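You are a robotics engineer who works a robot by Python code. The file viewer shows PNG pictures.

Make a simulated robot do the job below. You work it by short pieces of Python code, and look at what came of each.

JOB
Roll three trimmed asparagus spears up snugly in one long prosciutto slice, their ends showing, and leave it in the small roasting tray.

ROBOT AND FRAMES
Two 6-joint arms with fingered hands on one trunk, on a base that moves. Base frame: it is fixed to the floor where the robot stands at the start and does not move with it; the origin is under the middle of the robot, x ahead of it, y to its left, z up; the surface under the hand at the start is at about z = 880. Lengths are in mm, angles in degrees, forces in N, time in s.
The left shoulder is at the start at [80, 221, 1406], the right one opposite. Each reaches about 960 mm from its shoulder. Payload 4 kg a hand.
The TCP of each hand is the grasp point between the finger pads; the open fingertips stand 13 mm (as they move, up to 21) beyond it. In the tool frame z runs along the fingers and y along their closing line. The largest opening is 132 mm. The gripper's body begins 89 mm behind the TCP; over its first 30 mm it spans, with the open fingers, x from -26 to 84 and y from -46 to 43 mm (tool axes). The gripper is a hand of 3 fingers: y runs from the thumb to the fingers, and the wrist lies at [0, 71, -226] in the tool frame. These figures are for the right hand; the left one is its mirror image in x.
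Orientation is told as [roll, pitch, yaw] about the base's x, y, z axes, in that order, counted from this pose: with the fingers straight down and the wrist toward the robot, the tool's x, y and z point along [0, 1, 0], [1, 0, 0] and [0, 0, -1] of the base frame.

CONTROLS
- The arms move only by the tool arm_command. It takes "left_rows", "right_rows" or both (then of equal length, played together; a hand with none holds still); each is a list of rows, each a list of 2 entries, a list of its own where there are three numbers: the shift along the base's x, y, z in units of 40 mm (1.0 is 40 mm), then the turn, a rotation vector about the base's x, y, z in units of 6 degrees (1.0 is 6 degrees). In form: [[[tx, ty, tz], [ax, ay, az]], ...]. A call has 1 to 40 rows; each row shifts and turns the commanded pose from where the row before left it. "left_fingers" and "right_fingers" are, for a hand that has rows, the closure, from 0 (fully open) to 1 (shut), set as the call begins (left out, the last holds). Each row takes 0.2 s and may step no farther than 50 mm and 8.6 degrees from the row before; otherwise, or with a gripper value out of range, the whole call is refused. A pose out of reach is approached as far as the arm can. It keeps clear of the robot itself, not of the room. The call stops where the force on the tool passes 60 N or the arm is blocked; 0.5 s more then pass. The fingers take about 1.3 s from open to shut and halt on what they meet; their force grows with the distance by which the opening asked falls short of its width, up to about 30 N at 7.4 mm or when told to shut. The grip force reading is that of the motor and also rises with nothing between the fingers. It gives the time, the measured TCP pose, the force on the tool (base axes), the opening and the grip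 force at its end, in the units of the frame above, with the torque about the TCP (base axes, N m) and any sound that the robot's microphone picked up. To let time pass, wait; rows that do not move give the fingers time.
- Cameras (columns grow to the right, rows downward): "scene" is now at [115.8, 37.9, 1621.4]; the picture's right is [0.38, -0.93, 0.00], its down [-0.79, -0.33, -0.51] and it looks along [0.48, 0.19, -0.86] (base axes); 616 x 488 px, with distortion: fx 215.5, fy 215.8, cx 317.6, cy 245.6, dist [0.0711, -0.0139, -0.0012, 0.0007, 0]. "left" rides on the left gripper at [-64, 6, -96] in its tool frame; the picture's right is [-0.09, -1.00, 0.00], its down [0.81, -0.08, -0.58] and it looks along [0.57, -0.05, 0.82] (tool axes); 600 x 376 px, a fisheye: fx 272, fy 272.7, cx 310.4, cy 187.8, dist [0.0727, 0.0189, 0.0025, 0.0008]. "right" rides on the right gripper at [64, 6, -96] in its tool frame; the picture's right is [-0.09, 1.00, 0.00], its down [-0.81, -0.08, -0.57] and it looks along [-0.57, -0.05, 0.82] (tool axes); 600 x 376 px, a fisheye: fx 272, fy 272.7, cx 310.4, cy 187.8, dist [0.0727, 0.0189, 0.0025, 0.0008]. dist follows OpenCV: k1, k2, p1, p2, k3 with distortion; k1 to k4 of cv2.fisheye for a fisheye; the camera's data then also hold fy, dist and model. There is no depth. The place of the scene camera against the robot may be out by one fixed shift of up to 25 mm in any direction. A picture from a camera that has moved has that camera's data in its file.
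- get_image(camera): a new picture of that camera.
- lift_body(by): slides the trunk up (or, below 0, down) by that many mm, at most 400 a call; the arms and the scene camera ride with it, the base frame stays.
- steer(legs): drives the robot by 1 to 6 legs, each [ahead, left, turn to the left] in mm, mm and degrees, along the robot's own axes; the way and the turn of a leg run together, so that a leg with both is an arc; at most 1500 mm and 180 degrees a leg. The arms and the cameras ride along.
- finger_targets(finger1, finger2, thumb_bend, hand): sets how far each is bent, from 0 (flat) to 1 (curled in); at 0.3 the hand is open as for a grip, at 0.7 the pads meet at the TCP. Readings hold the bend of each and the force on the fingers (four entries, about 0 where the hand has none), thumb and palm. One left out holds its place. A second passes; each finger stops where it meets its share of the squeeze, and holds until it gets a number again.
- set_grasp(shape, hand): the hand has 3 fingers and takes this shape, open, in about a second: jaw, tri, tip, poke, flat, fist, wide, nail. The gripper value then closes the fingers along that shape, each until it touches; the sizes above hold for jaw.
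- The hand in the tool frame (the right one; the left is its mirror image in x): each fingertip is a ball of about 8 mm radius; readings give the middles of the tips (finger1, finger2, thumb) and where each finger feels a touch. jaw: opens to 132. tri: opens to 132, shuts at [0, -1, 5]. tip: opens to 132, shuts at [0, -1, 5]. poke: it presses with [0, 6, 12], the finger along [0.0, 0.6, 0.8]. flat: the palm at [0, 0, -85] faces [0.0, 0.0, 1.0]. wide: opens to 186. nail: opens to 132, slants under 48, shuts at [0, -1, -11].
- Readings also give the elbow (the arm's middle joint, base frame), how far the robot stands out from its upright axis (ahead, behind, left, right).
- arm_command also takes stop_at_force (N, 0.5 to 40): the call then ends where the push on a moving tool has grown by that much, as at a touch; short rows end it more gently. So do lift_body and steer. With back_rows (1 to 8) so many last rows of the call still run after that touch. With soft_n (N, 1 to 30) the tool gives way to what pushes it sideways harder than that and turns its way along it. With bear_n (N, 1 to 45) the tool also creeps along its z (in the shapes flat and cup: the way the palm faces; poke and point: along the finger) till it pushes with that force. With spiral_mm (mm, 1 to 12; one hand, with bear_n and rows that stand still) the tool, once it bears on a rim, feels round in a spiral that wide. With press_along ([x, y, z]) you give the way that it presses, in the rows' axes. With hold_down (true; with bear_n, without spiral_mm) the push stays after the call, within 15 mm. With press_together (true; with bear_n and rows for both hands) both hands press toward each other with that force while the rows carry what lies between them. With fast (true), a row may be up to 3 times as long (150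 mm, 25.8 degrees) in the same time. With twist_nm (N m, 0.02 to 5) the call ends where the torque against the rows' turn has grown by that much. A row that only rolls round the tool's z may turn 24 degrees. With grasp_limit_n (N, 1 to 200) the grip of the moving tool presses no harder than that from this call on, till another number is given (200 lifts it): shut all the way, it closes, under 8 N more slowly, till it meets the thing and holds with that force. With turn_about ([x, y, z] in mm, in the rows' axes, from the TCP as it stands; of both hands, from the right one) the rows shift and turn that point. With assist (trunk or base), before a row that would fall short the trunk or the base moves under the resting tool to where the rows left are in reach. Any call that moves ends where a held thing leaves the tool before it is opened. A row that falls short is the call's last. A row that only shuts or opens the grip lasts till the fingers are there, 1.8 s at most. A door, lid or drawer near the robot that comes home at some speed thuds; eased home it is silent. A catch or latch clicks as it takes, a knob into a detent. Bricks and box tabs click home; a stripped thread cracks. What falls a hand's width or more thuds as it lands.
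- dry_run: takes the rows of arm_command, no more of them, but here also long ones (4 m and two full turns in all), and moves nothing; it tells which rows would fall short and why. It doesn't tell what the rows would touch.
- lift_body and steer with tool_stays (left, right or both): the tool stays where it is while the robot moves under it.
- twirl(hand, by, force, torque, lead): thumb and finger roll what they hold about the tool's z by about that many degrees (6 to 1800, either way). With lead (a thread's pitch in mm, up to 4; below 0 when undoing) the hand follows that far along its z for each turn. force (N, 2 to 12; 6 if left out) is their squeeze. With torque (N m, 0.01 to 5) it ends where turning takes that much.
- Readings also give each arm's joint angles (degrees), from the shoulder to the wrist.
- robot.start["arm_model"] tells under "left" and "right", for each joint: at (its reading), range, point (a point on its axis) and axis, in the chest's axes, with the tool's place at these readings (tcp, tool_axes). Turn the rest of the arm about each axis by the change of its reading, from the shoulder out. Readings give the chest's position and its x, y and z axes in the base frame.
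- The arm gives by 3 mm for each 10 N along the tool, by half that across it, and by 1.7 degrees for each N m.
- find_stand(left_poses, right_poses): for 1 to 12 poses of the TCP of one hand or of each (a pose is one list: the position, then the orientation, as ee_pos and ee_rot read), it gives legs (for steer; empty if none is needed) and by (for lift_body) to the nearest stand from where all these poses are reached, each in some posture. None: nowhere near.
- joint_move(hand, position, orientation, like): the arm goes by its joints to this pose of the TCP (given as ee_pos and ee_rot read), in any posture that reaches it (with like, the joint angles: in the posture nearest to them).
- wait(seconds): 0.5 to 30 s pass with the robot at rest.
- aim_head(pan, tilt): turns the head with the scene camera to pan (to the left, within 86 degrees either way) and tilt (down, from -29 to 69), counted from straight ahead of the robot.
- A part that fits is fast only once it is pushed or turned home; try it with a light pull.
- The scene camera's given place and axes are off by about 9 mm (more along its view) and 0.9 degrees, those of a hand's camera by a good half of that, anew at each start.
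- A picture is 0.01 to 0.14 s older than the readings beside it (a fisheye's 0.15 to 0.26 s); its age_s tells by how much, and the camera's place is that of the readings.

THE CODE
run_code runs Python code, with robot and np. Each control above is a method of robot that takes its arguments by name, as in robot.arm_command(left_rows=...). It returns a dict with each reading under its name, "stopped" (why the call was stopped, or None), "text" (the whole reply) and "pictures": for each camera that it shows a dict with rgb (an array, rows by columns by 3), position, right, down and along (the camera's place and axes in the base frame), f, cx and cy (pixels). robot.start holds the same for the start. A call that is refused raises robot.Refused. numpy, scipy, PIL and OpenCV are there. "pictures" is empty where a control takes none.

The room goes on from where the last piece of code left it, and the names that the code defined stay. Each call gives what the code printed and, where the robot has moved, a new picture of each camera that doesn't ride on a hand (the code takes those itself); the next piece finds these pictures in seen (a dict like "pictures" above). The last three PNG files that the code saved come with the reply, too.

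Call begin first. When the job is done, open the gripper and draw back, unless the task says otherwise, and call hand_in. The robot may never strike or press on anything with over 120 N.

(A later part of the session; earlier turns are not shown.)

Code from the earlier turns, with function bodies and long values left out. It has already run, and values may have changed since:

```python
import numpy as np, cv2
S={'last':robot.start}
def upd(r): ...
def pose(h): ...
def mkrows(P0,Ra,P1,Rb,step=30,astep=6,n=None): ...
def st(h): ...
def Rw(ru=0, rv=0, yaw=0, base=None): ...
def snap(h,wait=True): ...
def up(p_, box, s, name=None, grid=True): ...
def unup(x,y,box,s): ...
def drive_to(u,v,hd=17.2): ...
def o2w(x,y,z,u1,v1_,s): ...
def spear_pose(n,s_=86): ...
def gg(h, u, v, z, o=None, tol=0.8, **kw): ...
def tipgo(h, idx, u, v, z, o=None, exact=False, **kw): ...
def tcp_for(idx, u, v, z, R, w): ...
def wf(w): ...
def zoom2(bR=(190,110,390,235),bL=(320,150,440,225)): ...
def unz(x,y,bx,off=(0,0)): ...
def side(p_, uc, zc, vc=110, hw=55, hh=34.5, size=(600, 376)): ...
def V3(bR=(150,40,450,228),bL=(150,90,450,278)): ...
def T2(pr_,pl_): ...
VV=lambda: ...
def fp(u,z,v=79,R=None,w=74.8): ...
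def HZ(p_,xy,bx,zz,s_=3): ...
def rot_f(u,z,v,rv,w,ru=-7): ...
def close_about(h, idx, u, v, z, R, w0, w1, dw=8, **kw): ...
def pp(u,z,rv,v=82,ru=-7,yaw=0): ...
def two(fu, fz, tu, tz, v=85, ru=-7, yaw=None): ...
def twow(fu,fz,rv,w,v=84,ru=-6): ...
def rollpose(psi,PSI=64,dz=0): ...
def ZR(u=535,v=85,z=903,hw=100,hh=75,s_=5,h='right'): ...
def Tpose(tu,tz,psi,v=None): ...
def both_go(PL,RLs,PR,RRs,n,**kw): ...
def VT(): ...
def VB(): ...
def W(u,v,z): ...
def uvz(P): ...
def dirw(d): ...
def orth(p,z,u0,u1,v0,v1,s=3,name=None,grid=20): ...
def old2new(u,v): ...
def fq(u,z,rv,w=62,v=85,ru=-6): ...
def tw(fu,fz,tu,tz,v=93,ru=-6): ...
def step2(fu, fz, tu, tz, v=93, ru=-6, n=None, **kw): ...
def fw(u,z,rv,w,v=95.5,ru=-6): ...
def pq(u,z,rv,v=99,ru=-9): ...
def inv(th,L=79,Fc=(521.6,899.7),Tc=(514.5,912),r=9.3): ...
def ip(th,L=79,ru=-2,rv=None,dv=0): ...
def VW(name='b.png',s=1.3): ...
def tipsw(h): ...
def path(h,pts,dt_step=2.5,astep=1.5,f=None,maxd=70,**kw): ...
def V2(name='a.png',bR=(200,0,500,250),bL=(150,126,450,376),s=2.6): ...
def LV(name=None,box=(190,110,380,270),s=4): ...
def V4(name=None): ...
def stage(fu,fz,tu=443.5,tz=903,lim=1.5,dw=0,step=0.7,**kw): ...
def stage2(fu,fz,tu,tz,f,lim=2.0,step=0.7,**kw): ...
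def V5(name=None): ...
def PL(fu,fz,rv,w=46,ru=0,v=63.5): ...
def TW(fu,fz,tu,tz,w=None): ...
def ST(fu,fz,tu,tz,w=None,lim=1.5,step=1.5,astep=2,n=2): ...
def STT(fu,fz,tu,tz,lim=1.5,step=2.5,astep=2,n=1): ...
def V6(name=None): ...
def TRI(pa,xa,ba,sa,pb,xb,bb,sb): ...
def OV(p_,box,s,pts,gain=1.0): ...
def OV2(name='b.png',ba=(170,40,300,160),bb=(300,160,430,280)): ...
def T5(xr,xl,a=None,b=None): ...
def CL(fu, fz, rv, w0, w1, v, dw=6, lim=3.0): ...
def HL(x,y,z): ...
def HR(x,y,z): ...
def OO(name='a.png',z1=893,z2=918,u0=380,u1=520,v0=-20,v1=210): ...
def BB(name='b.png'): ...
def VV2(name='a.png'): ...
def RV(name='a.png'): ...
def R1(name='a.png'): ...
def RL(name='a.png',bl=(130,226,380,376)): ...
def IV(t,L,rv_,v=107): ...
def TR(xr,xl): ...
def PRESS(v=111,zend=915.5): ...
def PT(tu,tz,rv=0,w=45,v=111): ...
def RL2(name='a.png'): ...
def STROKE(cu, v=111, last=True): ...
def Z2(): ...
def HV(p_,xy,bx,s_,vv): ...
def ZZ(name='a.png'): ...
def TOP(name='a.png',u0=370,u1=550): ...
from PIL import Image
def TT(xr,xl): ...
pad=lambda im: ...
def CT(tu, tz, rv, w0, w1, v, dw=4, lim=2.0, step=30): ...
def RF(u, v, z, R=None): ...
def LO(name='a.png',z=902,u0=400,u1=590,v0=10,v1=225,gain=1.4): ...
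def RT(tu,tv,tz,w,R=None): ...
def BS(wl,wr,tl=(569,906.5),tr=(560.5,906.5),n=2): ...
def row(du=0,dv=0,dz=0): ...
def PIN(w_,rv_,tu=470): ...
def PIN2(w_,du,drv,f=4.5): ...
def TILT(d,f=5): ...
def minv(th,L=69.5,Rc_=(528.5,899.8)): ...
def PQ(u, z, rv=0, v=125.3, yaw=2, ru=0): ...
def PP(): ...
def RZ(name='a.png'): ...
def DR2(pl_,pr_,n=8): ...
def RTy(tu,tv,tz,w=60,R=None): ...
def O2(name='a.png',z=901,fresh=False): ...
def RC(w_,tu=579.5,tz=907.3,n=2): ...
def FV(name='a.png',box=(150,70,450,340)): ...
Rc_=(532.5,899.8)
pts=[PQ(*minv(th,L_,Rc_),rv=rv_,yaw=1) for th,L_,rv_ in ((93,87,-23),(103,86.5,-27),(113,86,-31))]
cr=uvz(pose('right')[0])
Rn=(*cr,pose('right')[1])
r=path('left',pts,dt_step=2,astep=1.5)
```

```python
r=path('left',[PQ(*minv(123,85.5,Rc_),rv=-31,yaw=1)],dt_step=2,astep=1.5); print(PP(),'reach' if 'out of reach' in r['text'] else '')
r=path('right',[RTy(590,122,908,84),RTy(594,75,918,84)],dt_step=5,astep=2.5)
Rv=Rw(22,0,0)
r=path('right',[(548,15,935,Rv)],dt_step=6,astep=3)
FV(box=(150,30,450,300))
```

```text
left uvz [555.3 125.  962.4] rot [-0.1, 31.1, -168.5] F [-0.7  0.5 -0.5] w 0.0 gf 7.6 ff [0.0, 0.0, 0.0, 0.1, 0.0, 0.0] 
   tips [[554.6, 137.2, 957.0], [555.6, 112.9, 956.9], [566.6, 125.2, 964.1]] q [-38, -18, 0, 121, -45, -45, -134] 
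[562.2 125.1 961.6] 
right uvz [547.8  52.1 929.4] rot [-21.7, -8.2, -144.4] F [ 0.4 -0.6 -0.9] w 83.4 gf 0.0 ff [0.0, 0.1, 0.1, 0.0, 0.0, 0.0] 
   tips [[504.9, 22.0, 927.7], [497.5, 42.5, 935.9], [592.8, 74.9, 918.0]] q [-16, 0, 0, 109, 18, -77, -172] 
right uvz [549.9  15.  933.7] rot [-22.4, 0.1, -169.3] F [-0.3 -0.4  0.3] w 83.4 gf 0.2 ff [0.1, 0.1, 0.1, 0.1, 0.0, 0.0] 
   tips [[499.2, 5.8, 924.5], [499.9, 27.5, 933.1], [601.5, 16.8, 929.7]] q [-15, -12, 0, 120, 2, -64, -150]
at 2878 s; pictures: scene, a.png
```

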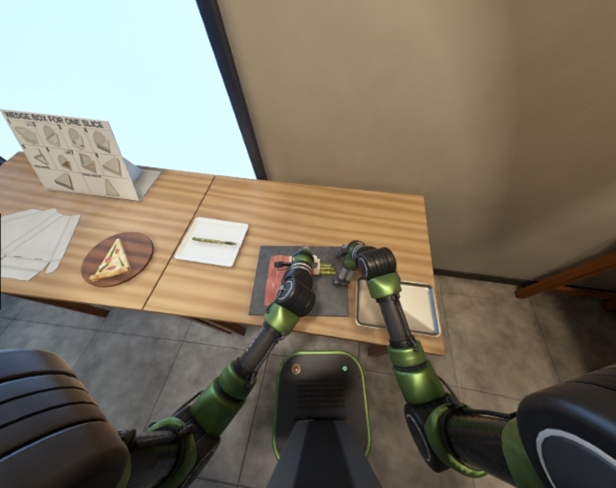

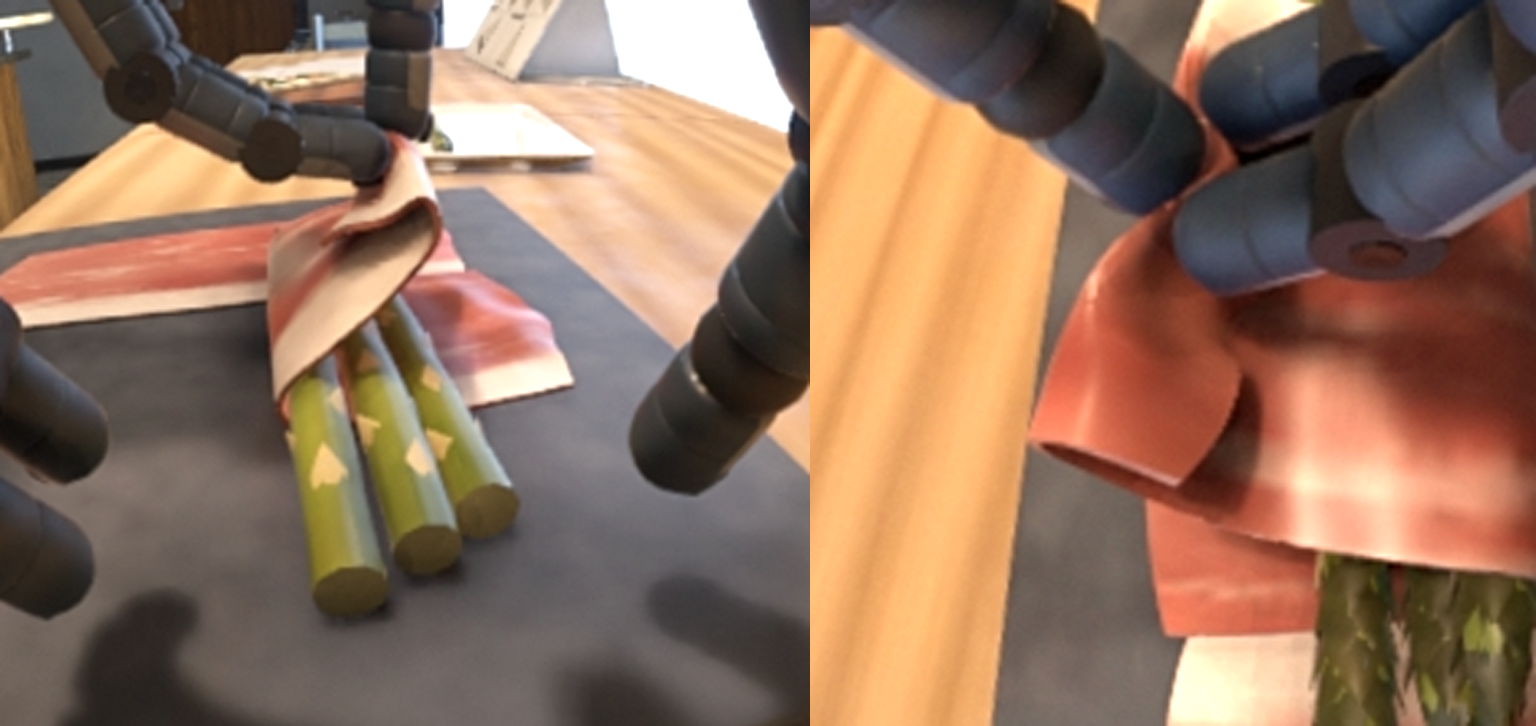

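```python
Rc_=(532.5,899.8)
pts=[PQ(*minv(th,L_,Rc_),rv=rv_,yaw=1) for th,L_,rv_ in ((108,84,-29),(92,84,-26),(76,84,-24),(60,84,-24),(45,83.5,-24))]
r=path('left',pts,dt_step=4,astep=2); print(PP())
Rv=Rw(0,0,0)
r=path('right',[(570,50,960,Rw(12,0,0)),(585,105,975,Rw(4,0,0))],dt_step=8,astep=3); print('reach' if 'out of reach' in r['text'] else '')
def O3(name='a.png',z=897,u0=470,u1=650,v0=10,v1=225,s=3.8):
    S['R']=a=snap('right'); S['L']=b=snap('left',False)
    i1=np.clip(np.array(orth(b,z,u0,u1,v0,v1,s=s))*1.3,0,255).astype(np.uint8); i2=np.array(orth(a,z,u0,u1,v0,v1,s=s))
    im=np.hstack([i1,i2]).copy(); w_=i1.shape[1]
    for u in range(u0+10,u1,20):
        y=int((u1-u)*s); cv2.line(im,(0,y),(12,y),(255,255,0),1); cv2.putText(im,str(u),(14,y+4),0,0.4,(255,255,0),1); cv2.line(im,(w_,y),(w_+12,y),(255,255,0),1)
    for v in range(20*(v0//20+1),v1,20):
        for o in (0,w_):
            x=int((v1-v)*s)+o; cv2.line(im,(x,0),(x,10),(255,255,0),1); cv2.putText(im,str(v),(x-10,22),0,0.4,(255,255,0),1)
    Image.fromarray(im).save(name)
O3()
```

```text
left uvz [466.7 125.9 948.7] rot [0.1, 24.0, -168.4] F [ 0.1 -0.4 -0.1] w 0.0 gf 7.9 ff [0.0, 0.0, 0.1, 0.1, 0.0, 0.0] 
   tips [[465.4, 138.1, 943.4], [466.5, 113.8, 943.2], [478.2, 126.1, 949.0]] q [-47, -27, 0, 129, -46, -55, -128] 
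[473.5 126.  947. ]
right uvz [585.7 104.9 974.9] rot [-3.8, 0.2, -169.7] F [ 0.3  0.2 -0.3] w 83.4 gf 0.1 ff [0.0, 0.1, 0.0, 0.0, 0.0, 0.1] 
   tips [[534.9, 93.6, 969.0], [535.8, 116.9, 970.2], [637.3, 104.9, 970.7]] q [-34, 8, 0, 109, -23, -83, -141]
at 2888 s; pictures: scene, a.png
```

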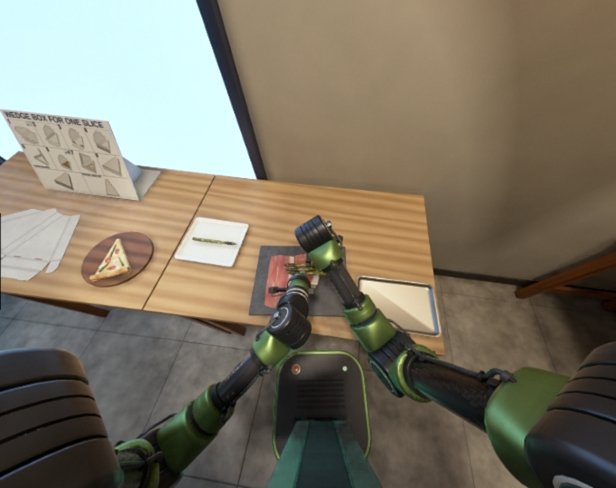

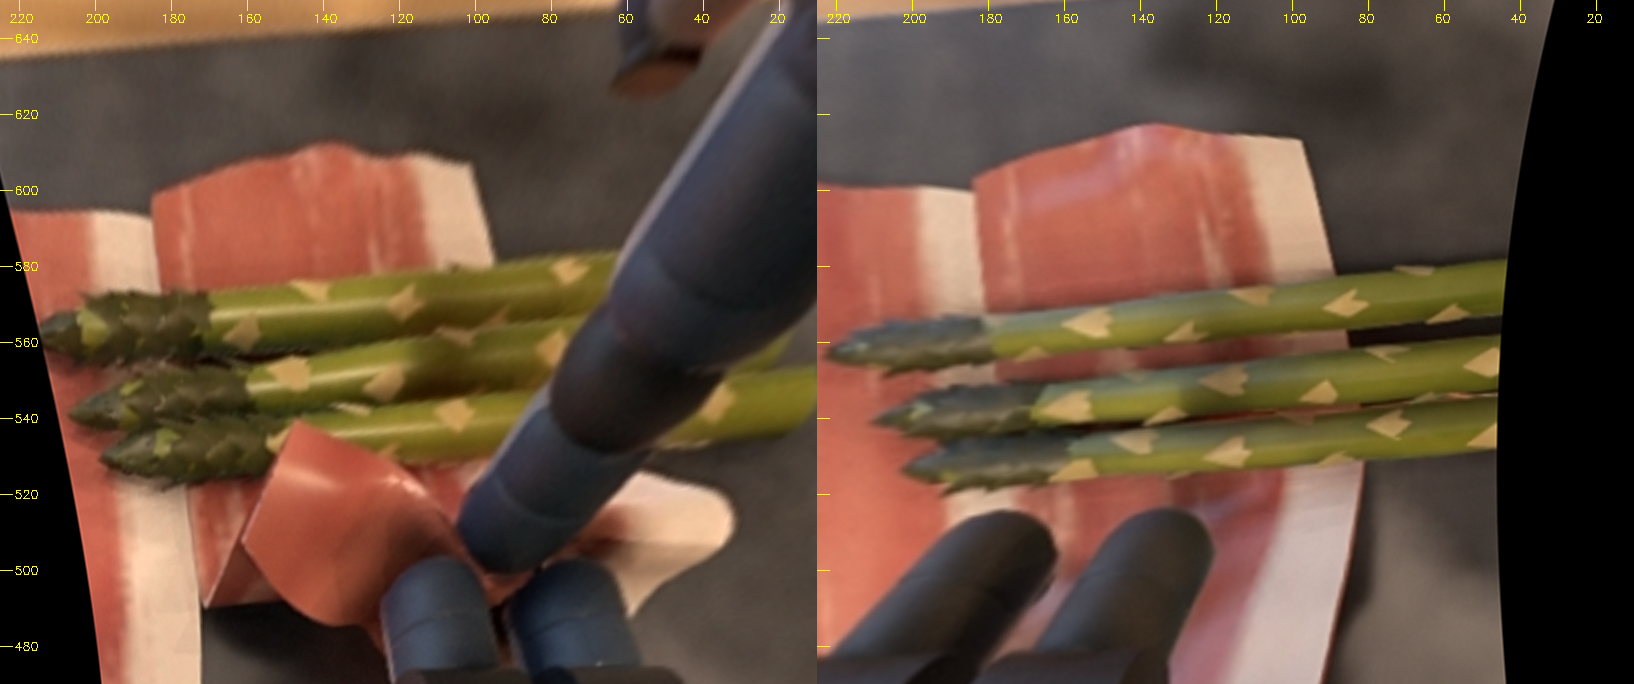

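```python
r=path('left',[PQ(463,932,rv=-17,yaw=2),PQ(456,916,rv=-10,yaw=3)],dt_step=3,astep=2); print(PP())
def RW2(fu,fz,tu,tz,v=122,yaw=6):
    p,w_,rv_=two(fu,fz,tu,tz,v=v,ru=0,yaw=yaw); return p,w_,rv_
p,w_,rv_=RW2(586,907,607,903,v=124); print(np.round(p[:3],1),w_,rv_)
r=path('right',[(p[0],p[1],940,p[3])],dt_step=7,astep=3,f=wf(w_))
r=path('right',[(p[0],p[1],p[2]+7,p[3])],dt_step=5)
r=path('right',[(p[0],p[1],p[2]-4,p[3])],dt_step=1.5,stop_at_force=2.5)
r=upd(robot.arm_command(right_rows=[row()]*3,bear_n=3)); st('right')
def RL3(name='a.png'):
    a=snap('right'); b=snap('left',False); S['R'],S['L']=a,b
    Image.fromarray(np.hstack([up(a,(120,30,480,330),2.2),up(b,(20,76,380,376),2.2)])).save(name)
RL3()
```

```text
left uvz [449.5 124.4 919.3] rot [0.1, 10.0, -166.5] F [ 0.6 -0.4 -0.5] w 0.0 gf 8.3 ff [0.0, 0.0, 0.0, 0.0, 0.1, 0.1] 
   tips [[446.8, 136.1, 913.7], [448.3, 112.2, 914.1], [460.7, 125.0, 916.8]] q [-43, -22, 0, 126, -32, -65, -138] 
[455.6 124.7 916. ]
[597.3 124.1 909.4] 4.97755832643195 13.465459806471515
right uvz [595.5 123.4 939.3] rot [0.3, -13.6, -163.9] F [-0.5 -0.4 -0.9] w 11.6 gf 1.9 ff [0.0, 0.0, 0.0, 0.1, 0.0, 0.0] 
   tips [[583.3, 110.1, 938.0], [581.3, 133.9, 936.7], [607.3, 124.2, 933.6]] q [-32, 17, 0, 92, -14, -87, -149] 
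right uvz [596.8 123.9 915. ] rot [-0.2, -13.5, -163.3] F [-0.9 -0.1  0.6] w 6.5 gf 0.0 ff [0.0, 0.0, 0.0, 0.0, 0.0, 0.0] 
   tips [[587.6, 109.9, 912.8], [582.8, 134.3, 912.5], [606.6, 124.9, 908.6]] q [-32, 17, 0, 89, -14, -83, -148] 
right uvz [597.9 124.5 910.1] rot [-0.3, -13.4, -163.3] F [-1.1  1.1  2.7] w 5.7 gf 0.1 ff [0.0, 0.1, 0.0, 0.0, 0.0, 0.0] 
   tips [[588.7, 110.5, 907.8], [584.0, 134.9, 907.6], [607.3, 125.2, 902.9]] q [-32, 17, 0, 88, -14, -82, -148] STOP stopped in row 7 (right hand): the force on the tool changed by as much as was asked; the commanded pose now lies on the row's line, as far along as the tool got
right uvz [597.7 124.1 910.3] rot [-0.3, -13.4, -163.3] F [-0.3  0.7  2.6] w 6.3 gf 0.1 ff [0.0, 0.0, 0.0, 0.0, 0.0, 0.0] 
   tips [[588.6, 110.2, 908.0], [583.8, 134.5, 907.8], [608.1, 124.8, 903.6]] q [-32, 17, 0, 88, -14, -82, -148]
at 2898 s; pictures: scene, a.png
```

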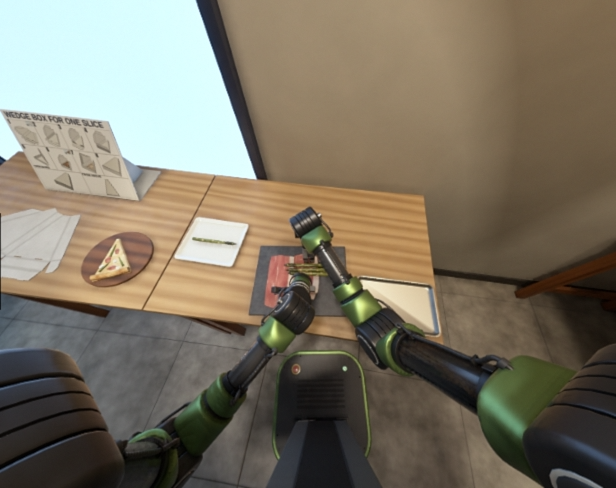

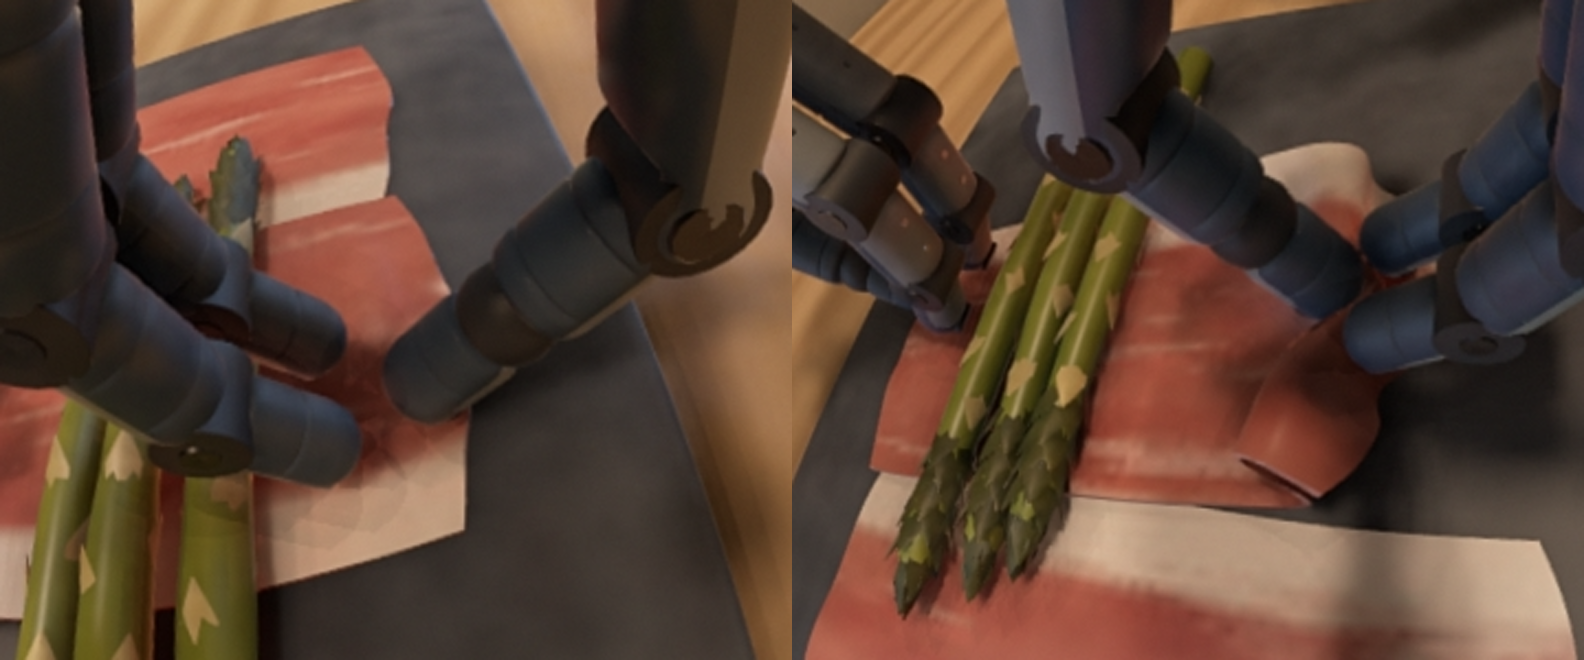

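```python
for fu in (578,570,562,555,549):
    tz=tipsw('right')[2][2]
    p,w_,rv_=RW2(fu,tz+3.8,608,tz,v=125-0.105*(608-fu)/2); P0,Ra=pose('right')
    r=upd(robot.arm_command(right_rows=mkrows(P0,Ra,W(*p[:3]),p[3],30,4,1)+[row()],right_fingers=float(wf(w_)),bear_n=3))
    print(np.round(tipsw('right'),1).tolist(),r['right_ft_force'],r['stopped'])
RL3()
```

```text
[[579.9, 110.0, 908.0], [579.1, 133.8, 907.6], [611.6, 126.7, 902.8]] [-1.3, 0.3, 4.4] None
[[573.3, 110.2, 908.8], [571.4, 133.3, 908.0], [611.3, 125.3, 904.3]] [-0.2, 1.2, 5.2] None
[[557.8, 105.6, 909.6], [559.4, 130.0, 908.9], [608.8, 122.0, 904.3]] [-0.3, 1.7, 1.7] None
[[558.7, 107.6, 908.6], [556.4, 131.2, 908.4], [610.1, 124.4, 904.6]] [0.4, -0.8, 1.9] None
[[547.7, 108.6, 906.6], [546.8, 131.8, 906.8], [610.9, 127.1, 903.2]] [0.6, -0.6, 1.8] None
at 2904 s; pictures: scene, a.png
```

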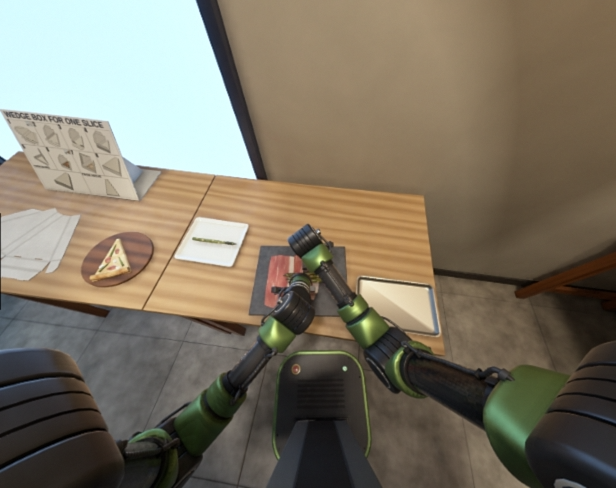

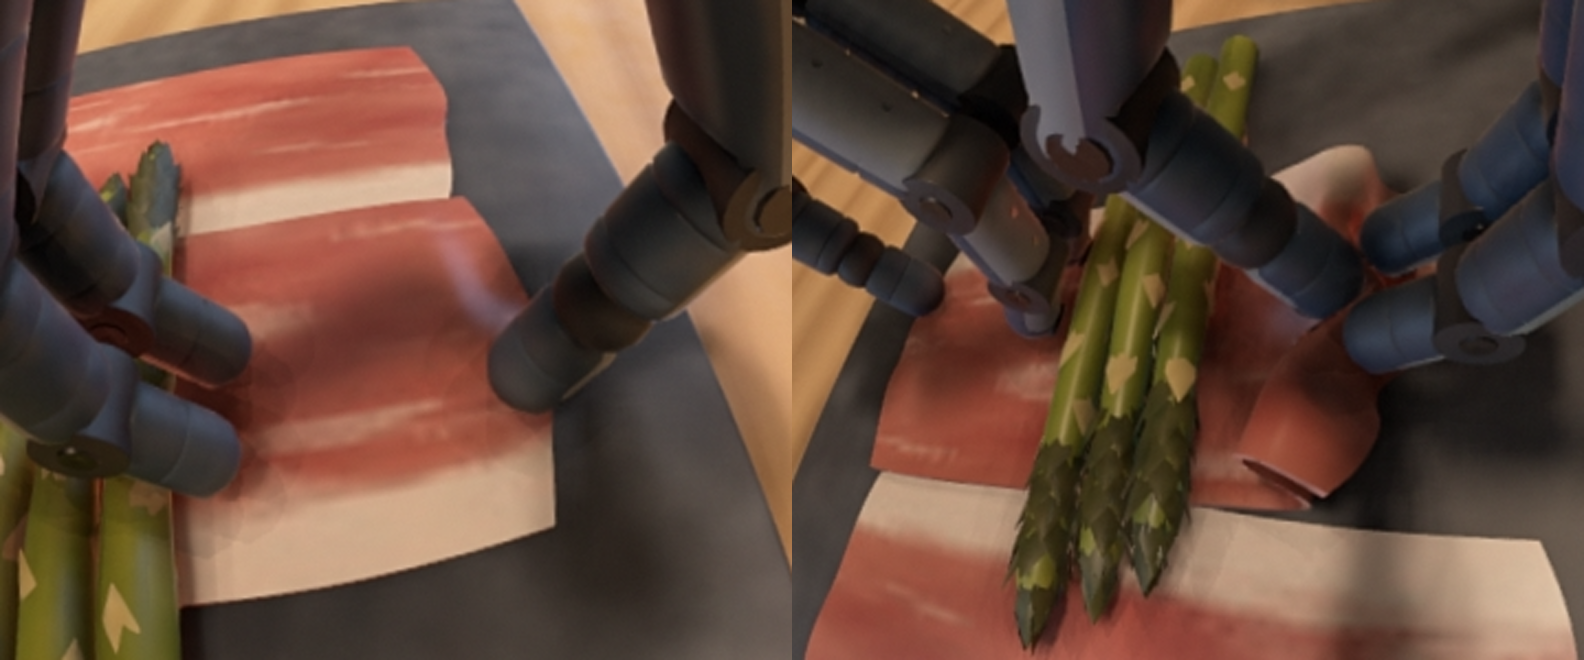

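```python
c=uvz(pose('right')[0]); Rc=pose('right')[1]
r=path('right',[(c[0]+5,c[1],c[2]+10,Rc),(c[0]+5,c[1]-5,c[2]+35,Rc)],dt_step=6)
r=path('right',[(560,70,960,Rw(4,0,5)),(535,35,965,Rw(6,0,5))],dt_step=8,astep=3,f=wf(70))
O3(u0=440,u1=630,v0=0,v1=225,s=3.6)
```

```text
right uvz [583.2 117.  944.6] rot [-0.2, -4.7, -163.5] F [ 0.9  0.1 -0.1] w 42.8 gf 0.0 ff [0.1, 0.0, 0.0, 0.0, 0.0, 0.1] 
   tips [[553.7, 102.0, 941.7], [551.5, 125.6, 941.4], [613.6, 120.0, 937.9]] q [-35, 11, 0, 101, -20, -82, -147] 
right uvz [536.3  35.4 964.8] rot [-5.8, 0.0, -164.5] F [ 0.   0.1 -0.3] w 69.6 gf 0.0 ff [0.0, 0.0, 0.0, 0.1, 0.0, 0.1] 
   tips [[495.6, 20.1, 959.0], [492.3, 44.7, 961.2], [580.6, 39.7, 960.7]] q [-29, -5, 0, 122, -15, -79, -150]
at 2909 s; pictures: scene, a.png
```

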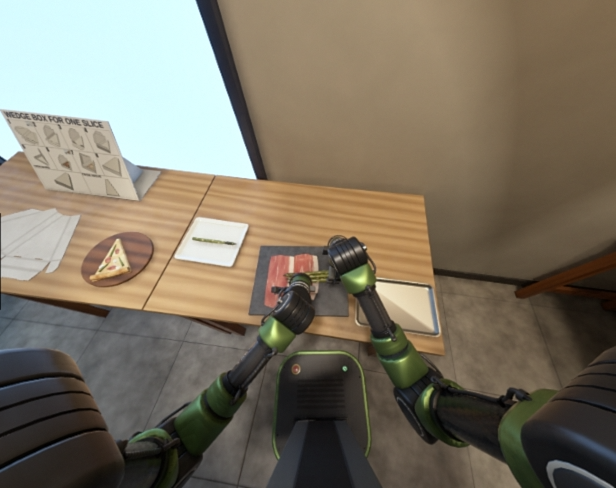

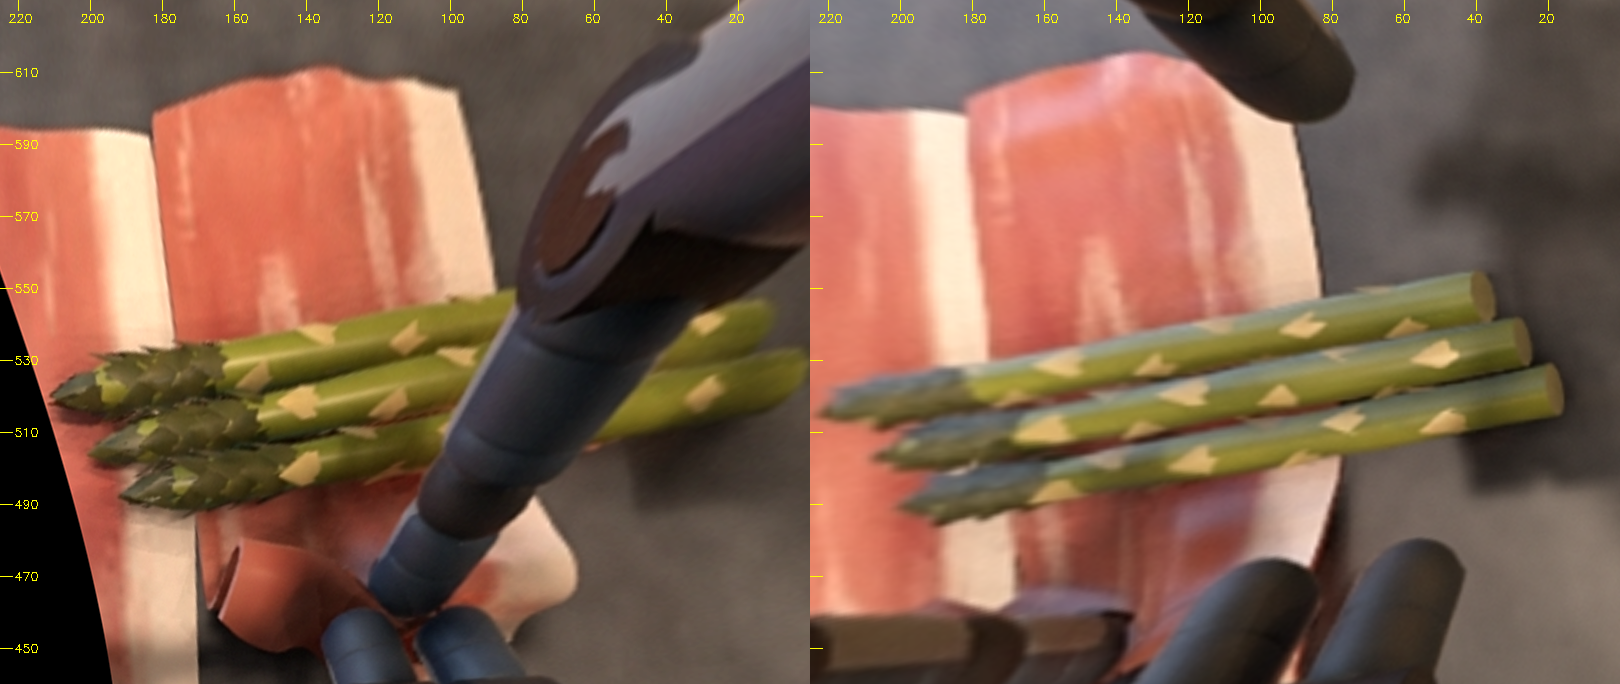

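```python
Rr3=Rw(10,-1.0,6)
r=path('right',[RT(570,55,930,62),RT(570,55,907,62)],dt_step=6,f=wf(62))
r=path('right',[RT(561,54.5,907,54)],dt_step=2.5,f=wf(54),grasp_limit_n=1.5)
r=path('right',[RT(555,54,907,45)],dt_step=2,f=wf(45),grasp_limit_n=1.5)
RL3()
```

```text
right uvz [528.9  51.  911.1] rot [-10.3, 1.0, -163.4] F [ 0.3 -0.2  1.1] w 61.6 gf 0.0 ff [1.1, 0.1, 0.0, 0.1, 0.0, 0.1] 
   tips [[491.5, 36.8, 903.7], [489.5, 59.5, 907.9], [568.6, 55.5, 908.4]] q [-29, -9, 0, 116, -13, -66, -146] 
right uvz [526.4  50.8 908.9] rot [-9.9, 0.9, -163.4] F [-0.2  1.2  2.3] w 55.2 gf 0.1 ff [2.6, 0.0, 0.0, 0.0, 0.0, 0.1] 
   tips [[491.9, 36.0, 901.6], [488.7, 59.2, 905.5], [563.0, 55.5, 905.6]] q [-29, -9, 0, 116, -14, -67, -146] 
right uvz [526.1  48.1 909.3] rot [-9.9, 0.9, -163.4] F [ 0.1  0.3 -0.9] w 46.2 gf 0.0 ff [0.1, 0.0, 0.0, 0.0, 0.2, 0.1] 
   tips [[495.2, 33.6, 901.5], [493.3, 58.0, 905.7], [556.6, 52.4, 905.9]] q [-29, -10, 0, 116, -14, -67, -146]
at 2914 s; pictures: scene, a.png
```

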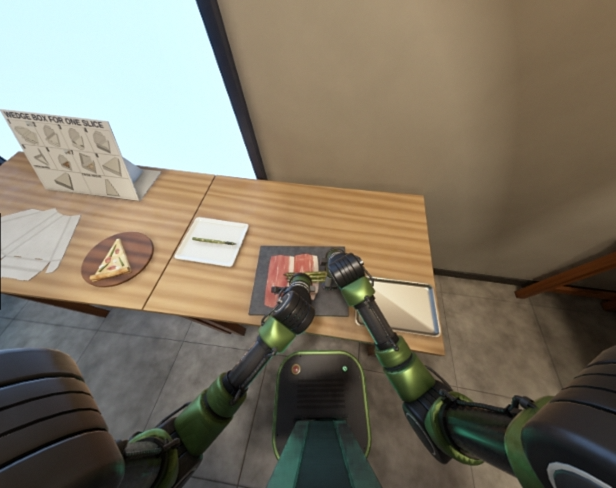

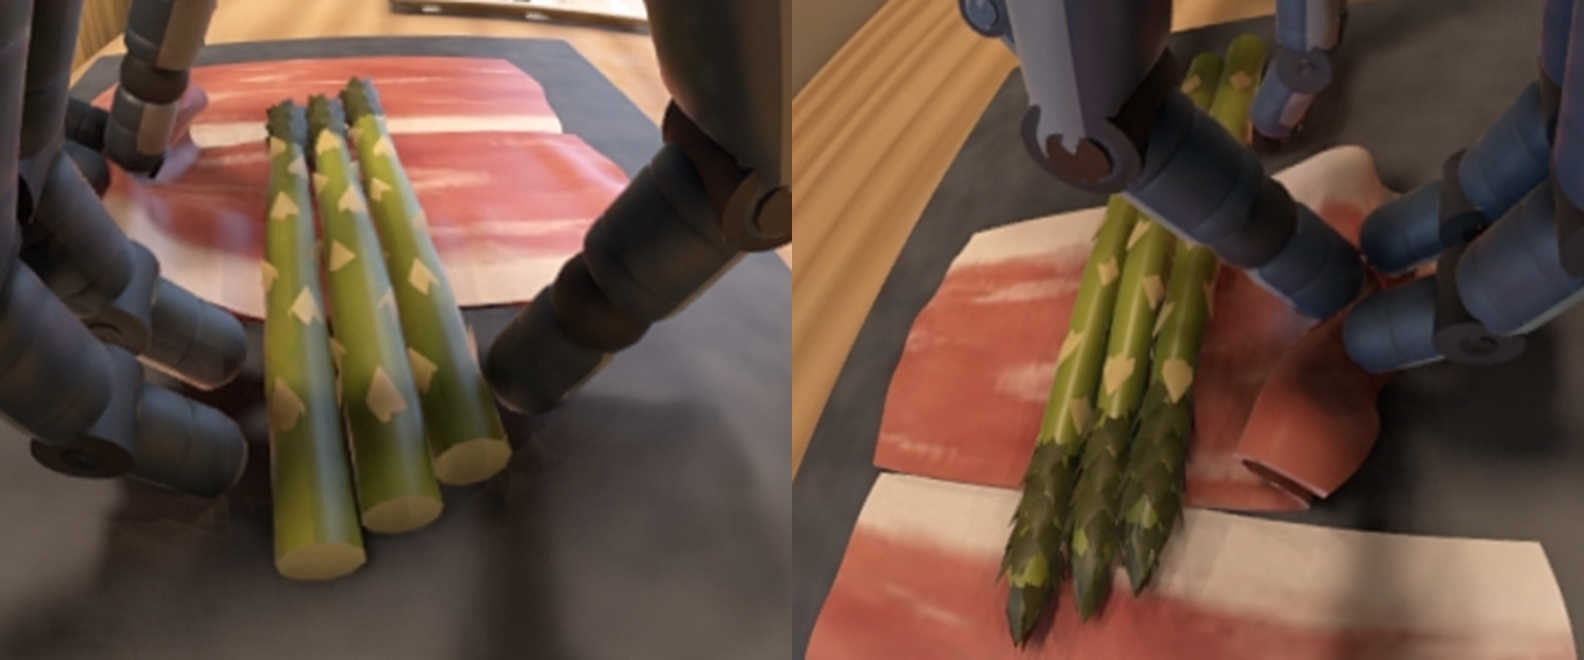

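```python
Rc_=(504.5,899.8)
def PQ2(th,L_,rv_,yaw):
    u_,z_=minv(th,L_,Rc_); return PQ(u_,z_,rv=rv_,v=129.3+0.1*(u_-504.5),yaw=yaw)
pts=[PQ2(*a_) for a_ in ((35,54,-10,3.5),(50,55,-10,4),(65,56,-8,4.5),(80,56,-6,5),(95,56,-3,6))]
r=path('left',pts,dt_step=2.5,astep=2); print(PP(),'reach' if 'out of reach' in r['text'] else '')
RZ()
```

```text
left uvz [493.7 127.8 949.9] rot [0.0, 3.1, -163.5] F [-0.1 -0.2  0.3] w 0.0 gf 7.8 ff [0.0, 0.1, 0.0, 0.1, 0.1, 0.1] 
   tips [[489.7, 139.3, 944.6], [492.5, 115.5, 945.0], [504.4, 129.0, 946.1]] q [-34, -11, 0, 124, -23, -76, -148] 
[499.3 128.4 945.9]
at 2921 s; pictures: scene, a.png
```

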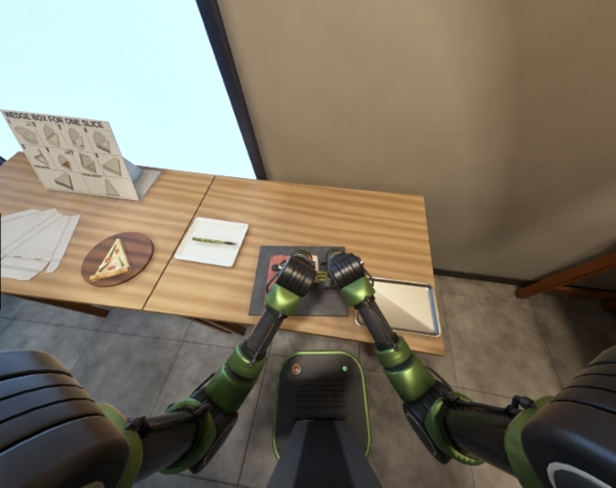

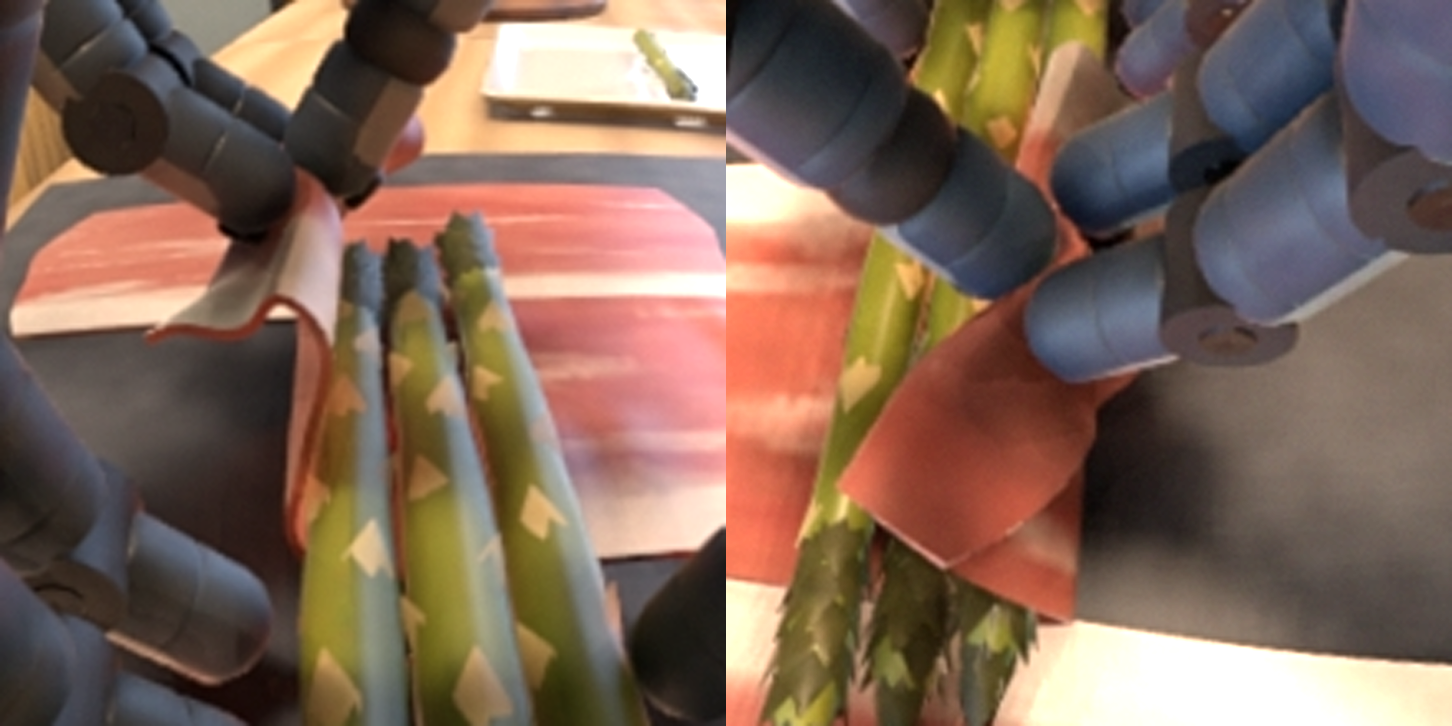

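```python
pts=[PQ2(*a_) for a_ in ((110,56,0,6.5),(125,56,3,7),(138,56,5,7.5),(150,56,6,8))]
r=path('left',pts,dt_step=2.5,astep=2); print(PP(),'reach' if 'out of reach' in r['text'] else '')
RZ('b.png')
T_=tipsw('left'); fm=T_[:2].mean(0); print(fm)
YL=8
for w_ in (10,22,34):
    p=PL(fm[0],fm[2],4,w=w_,v=fm[1]); P0,Ra=pose('left')
    r=upd(robot.arm_command(left_rows=mkrows(P0,Ra,W(*p[:3]),p[3],30,4,1),left_fingers=float(wf(w_)))); print(np.round(tipsw('left'),1).tolist(),r['stopped'])
RZ()
```

```text
left uvz [522.7 130.8 929.6] rot [0.0, -6.0, -161.7] F [ 0.  -0.5  0.9] w 0.0 gf 8.8 ff [0.0, 0.0, 0.0, 0.1, 0.0, 0.0] 
   tips [[517.6, 142.0, 924.8], [519.5, 117.3, 924.7], [532.7, 132.2, 924.1]] q [-29, -3, 0, 115, -16, -82, -152] 
[527.6 131.5 924.7] 
[518.94383848 129.61029594 925.07290286]
[[519.3, 141.7, 924.9], [522.4, 117.0, 925.0], [546.8, 133.1, 924.1]] None
[[516.3, 142.5, 924.0], [519.2, 118.8, 924.4], [556.7, 135.6, 922.1]] None
[[519.9, 141.7, 924.4], [521.8, 116.8, 925.1], [570.7, 136.0, 921.9]] None
at 2929 s; pictures: scene, b.png, a.png
```

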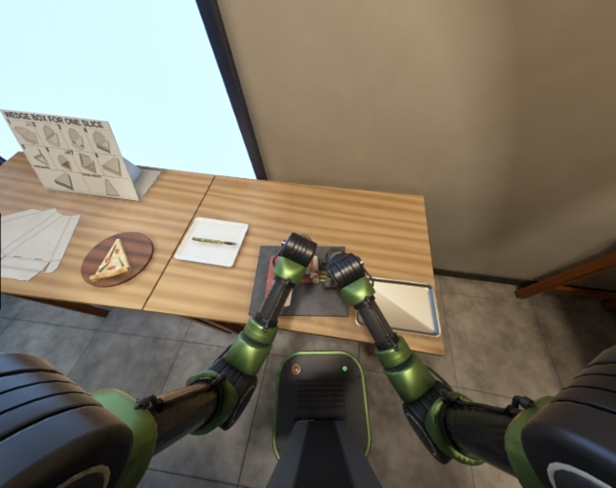

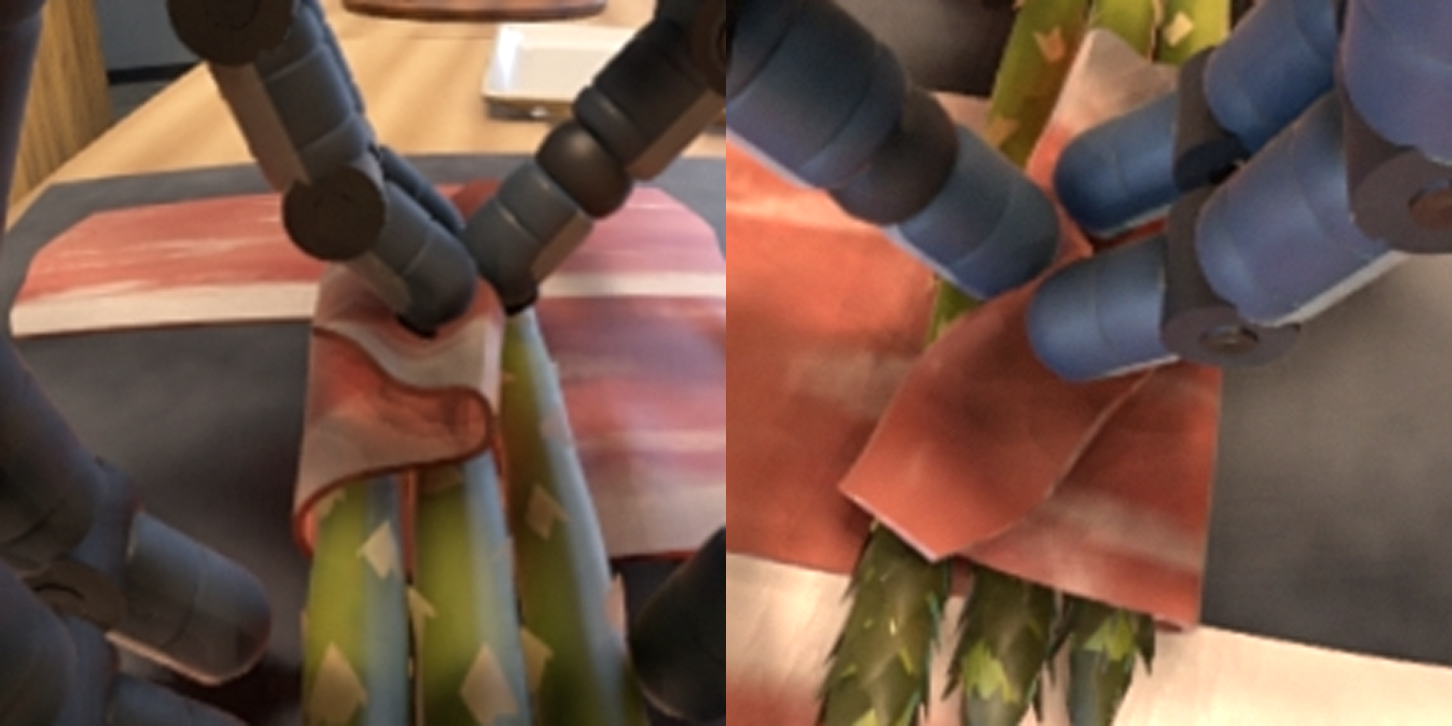

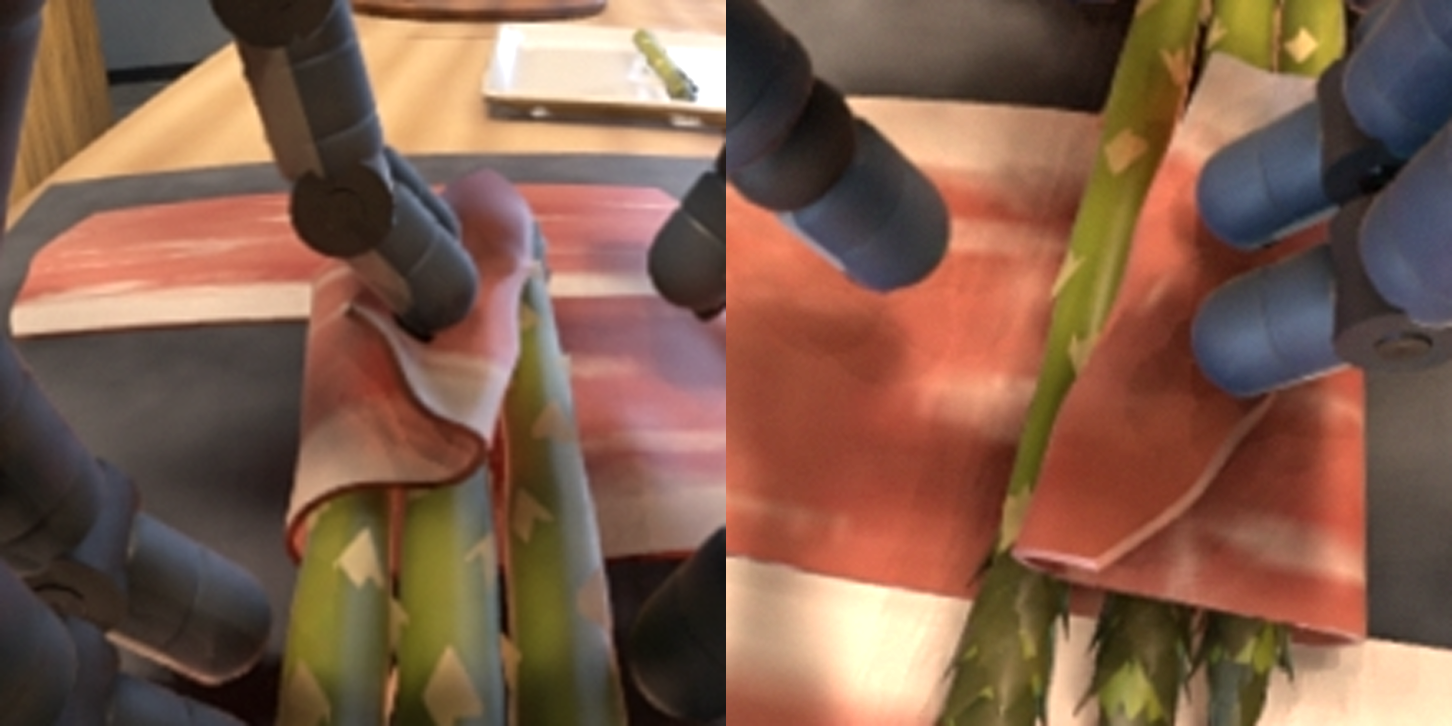

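```python
r=path('left',[PL(535,924,4,w=34,v=131.5),PL(552,923,4,w=34,v=133.5)],dt_step=2.5)
RZ()
```

```text
left uvz [576.  137.8 926.5] rot [0.1, -3.8, -161.3] F [ 0.7  0.5 -0.1] w 34.2 gf 0.1 ff [0.0, 0.0, 0.1, 0.0, 0.1, 0.0] 
   tips [[550.1, 147.1, 923.0], [552.2, 122.2, 923.6], [600.9, 141.8, 920.3]] q [-26, 3, 0, 108, -16, -78, -154]
at 2932 s; pictures: scene, a.png
```

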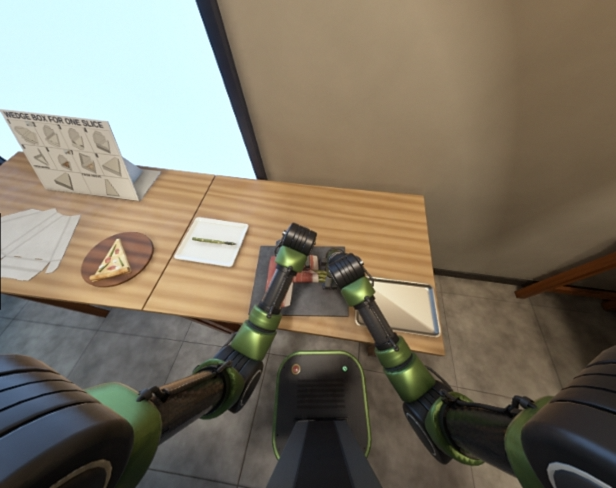

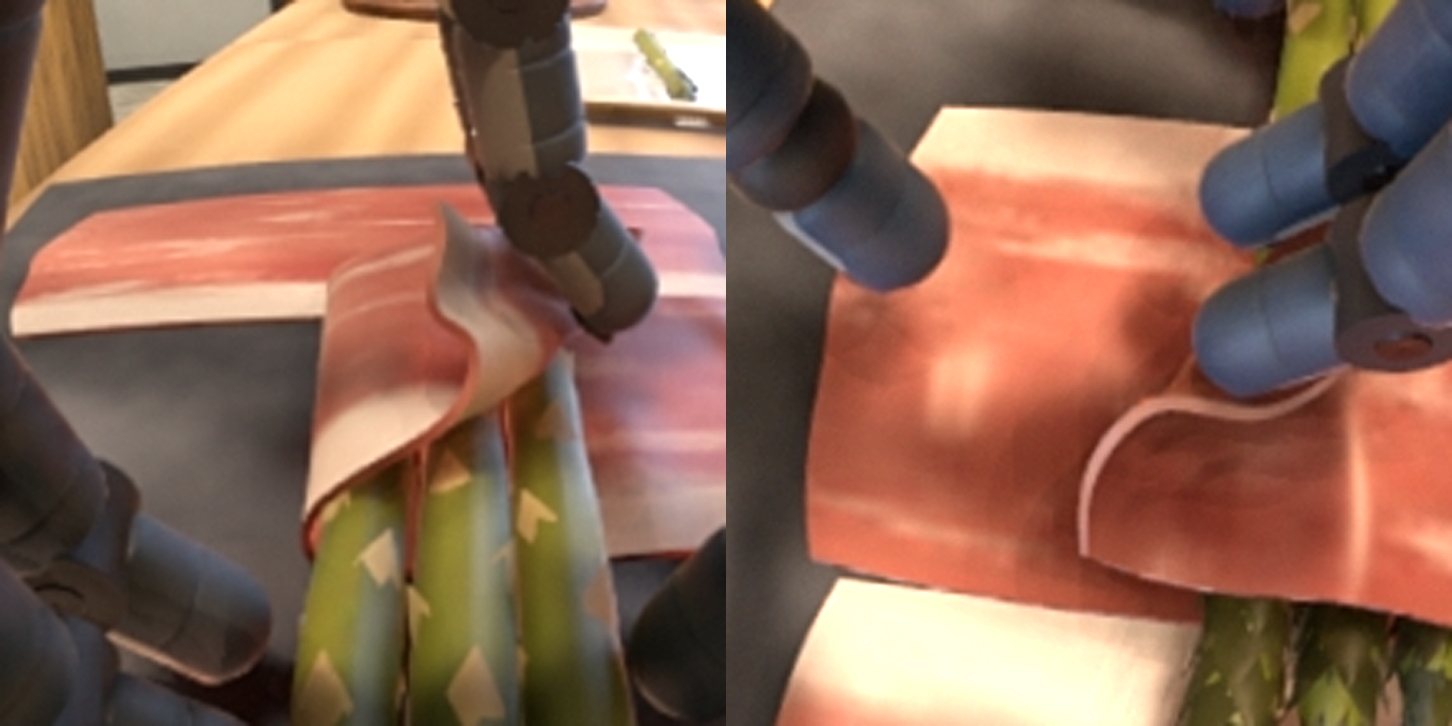

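```python
r=path('left',[PL(572,921,4,w=34,v=135.5),PL(592,924,4,w=34,v=137.5)],dt_step=3.5)
RZ()
```

```text
left uvz [616.2 139.9 927.8] rot [-0.5, -4.4, -161.8] F [-0.4  0.2 -0.2] w 34.2 gf 0.1 ff [0.0, 0.0, 0.1, 0.1, 0.0, 0.0] 
   tips [[590.3, 149.5, 924.7], [592.2, 124.6, 925.1], [641.0, 143.7, 921.4]] q [-24, 9, 0, 100, -15, -77, -156]
at 2936 s; pictures: scene, a.png
```

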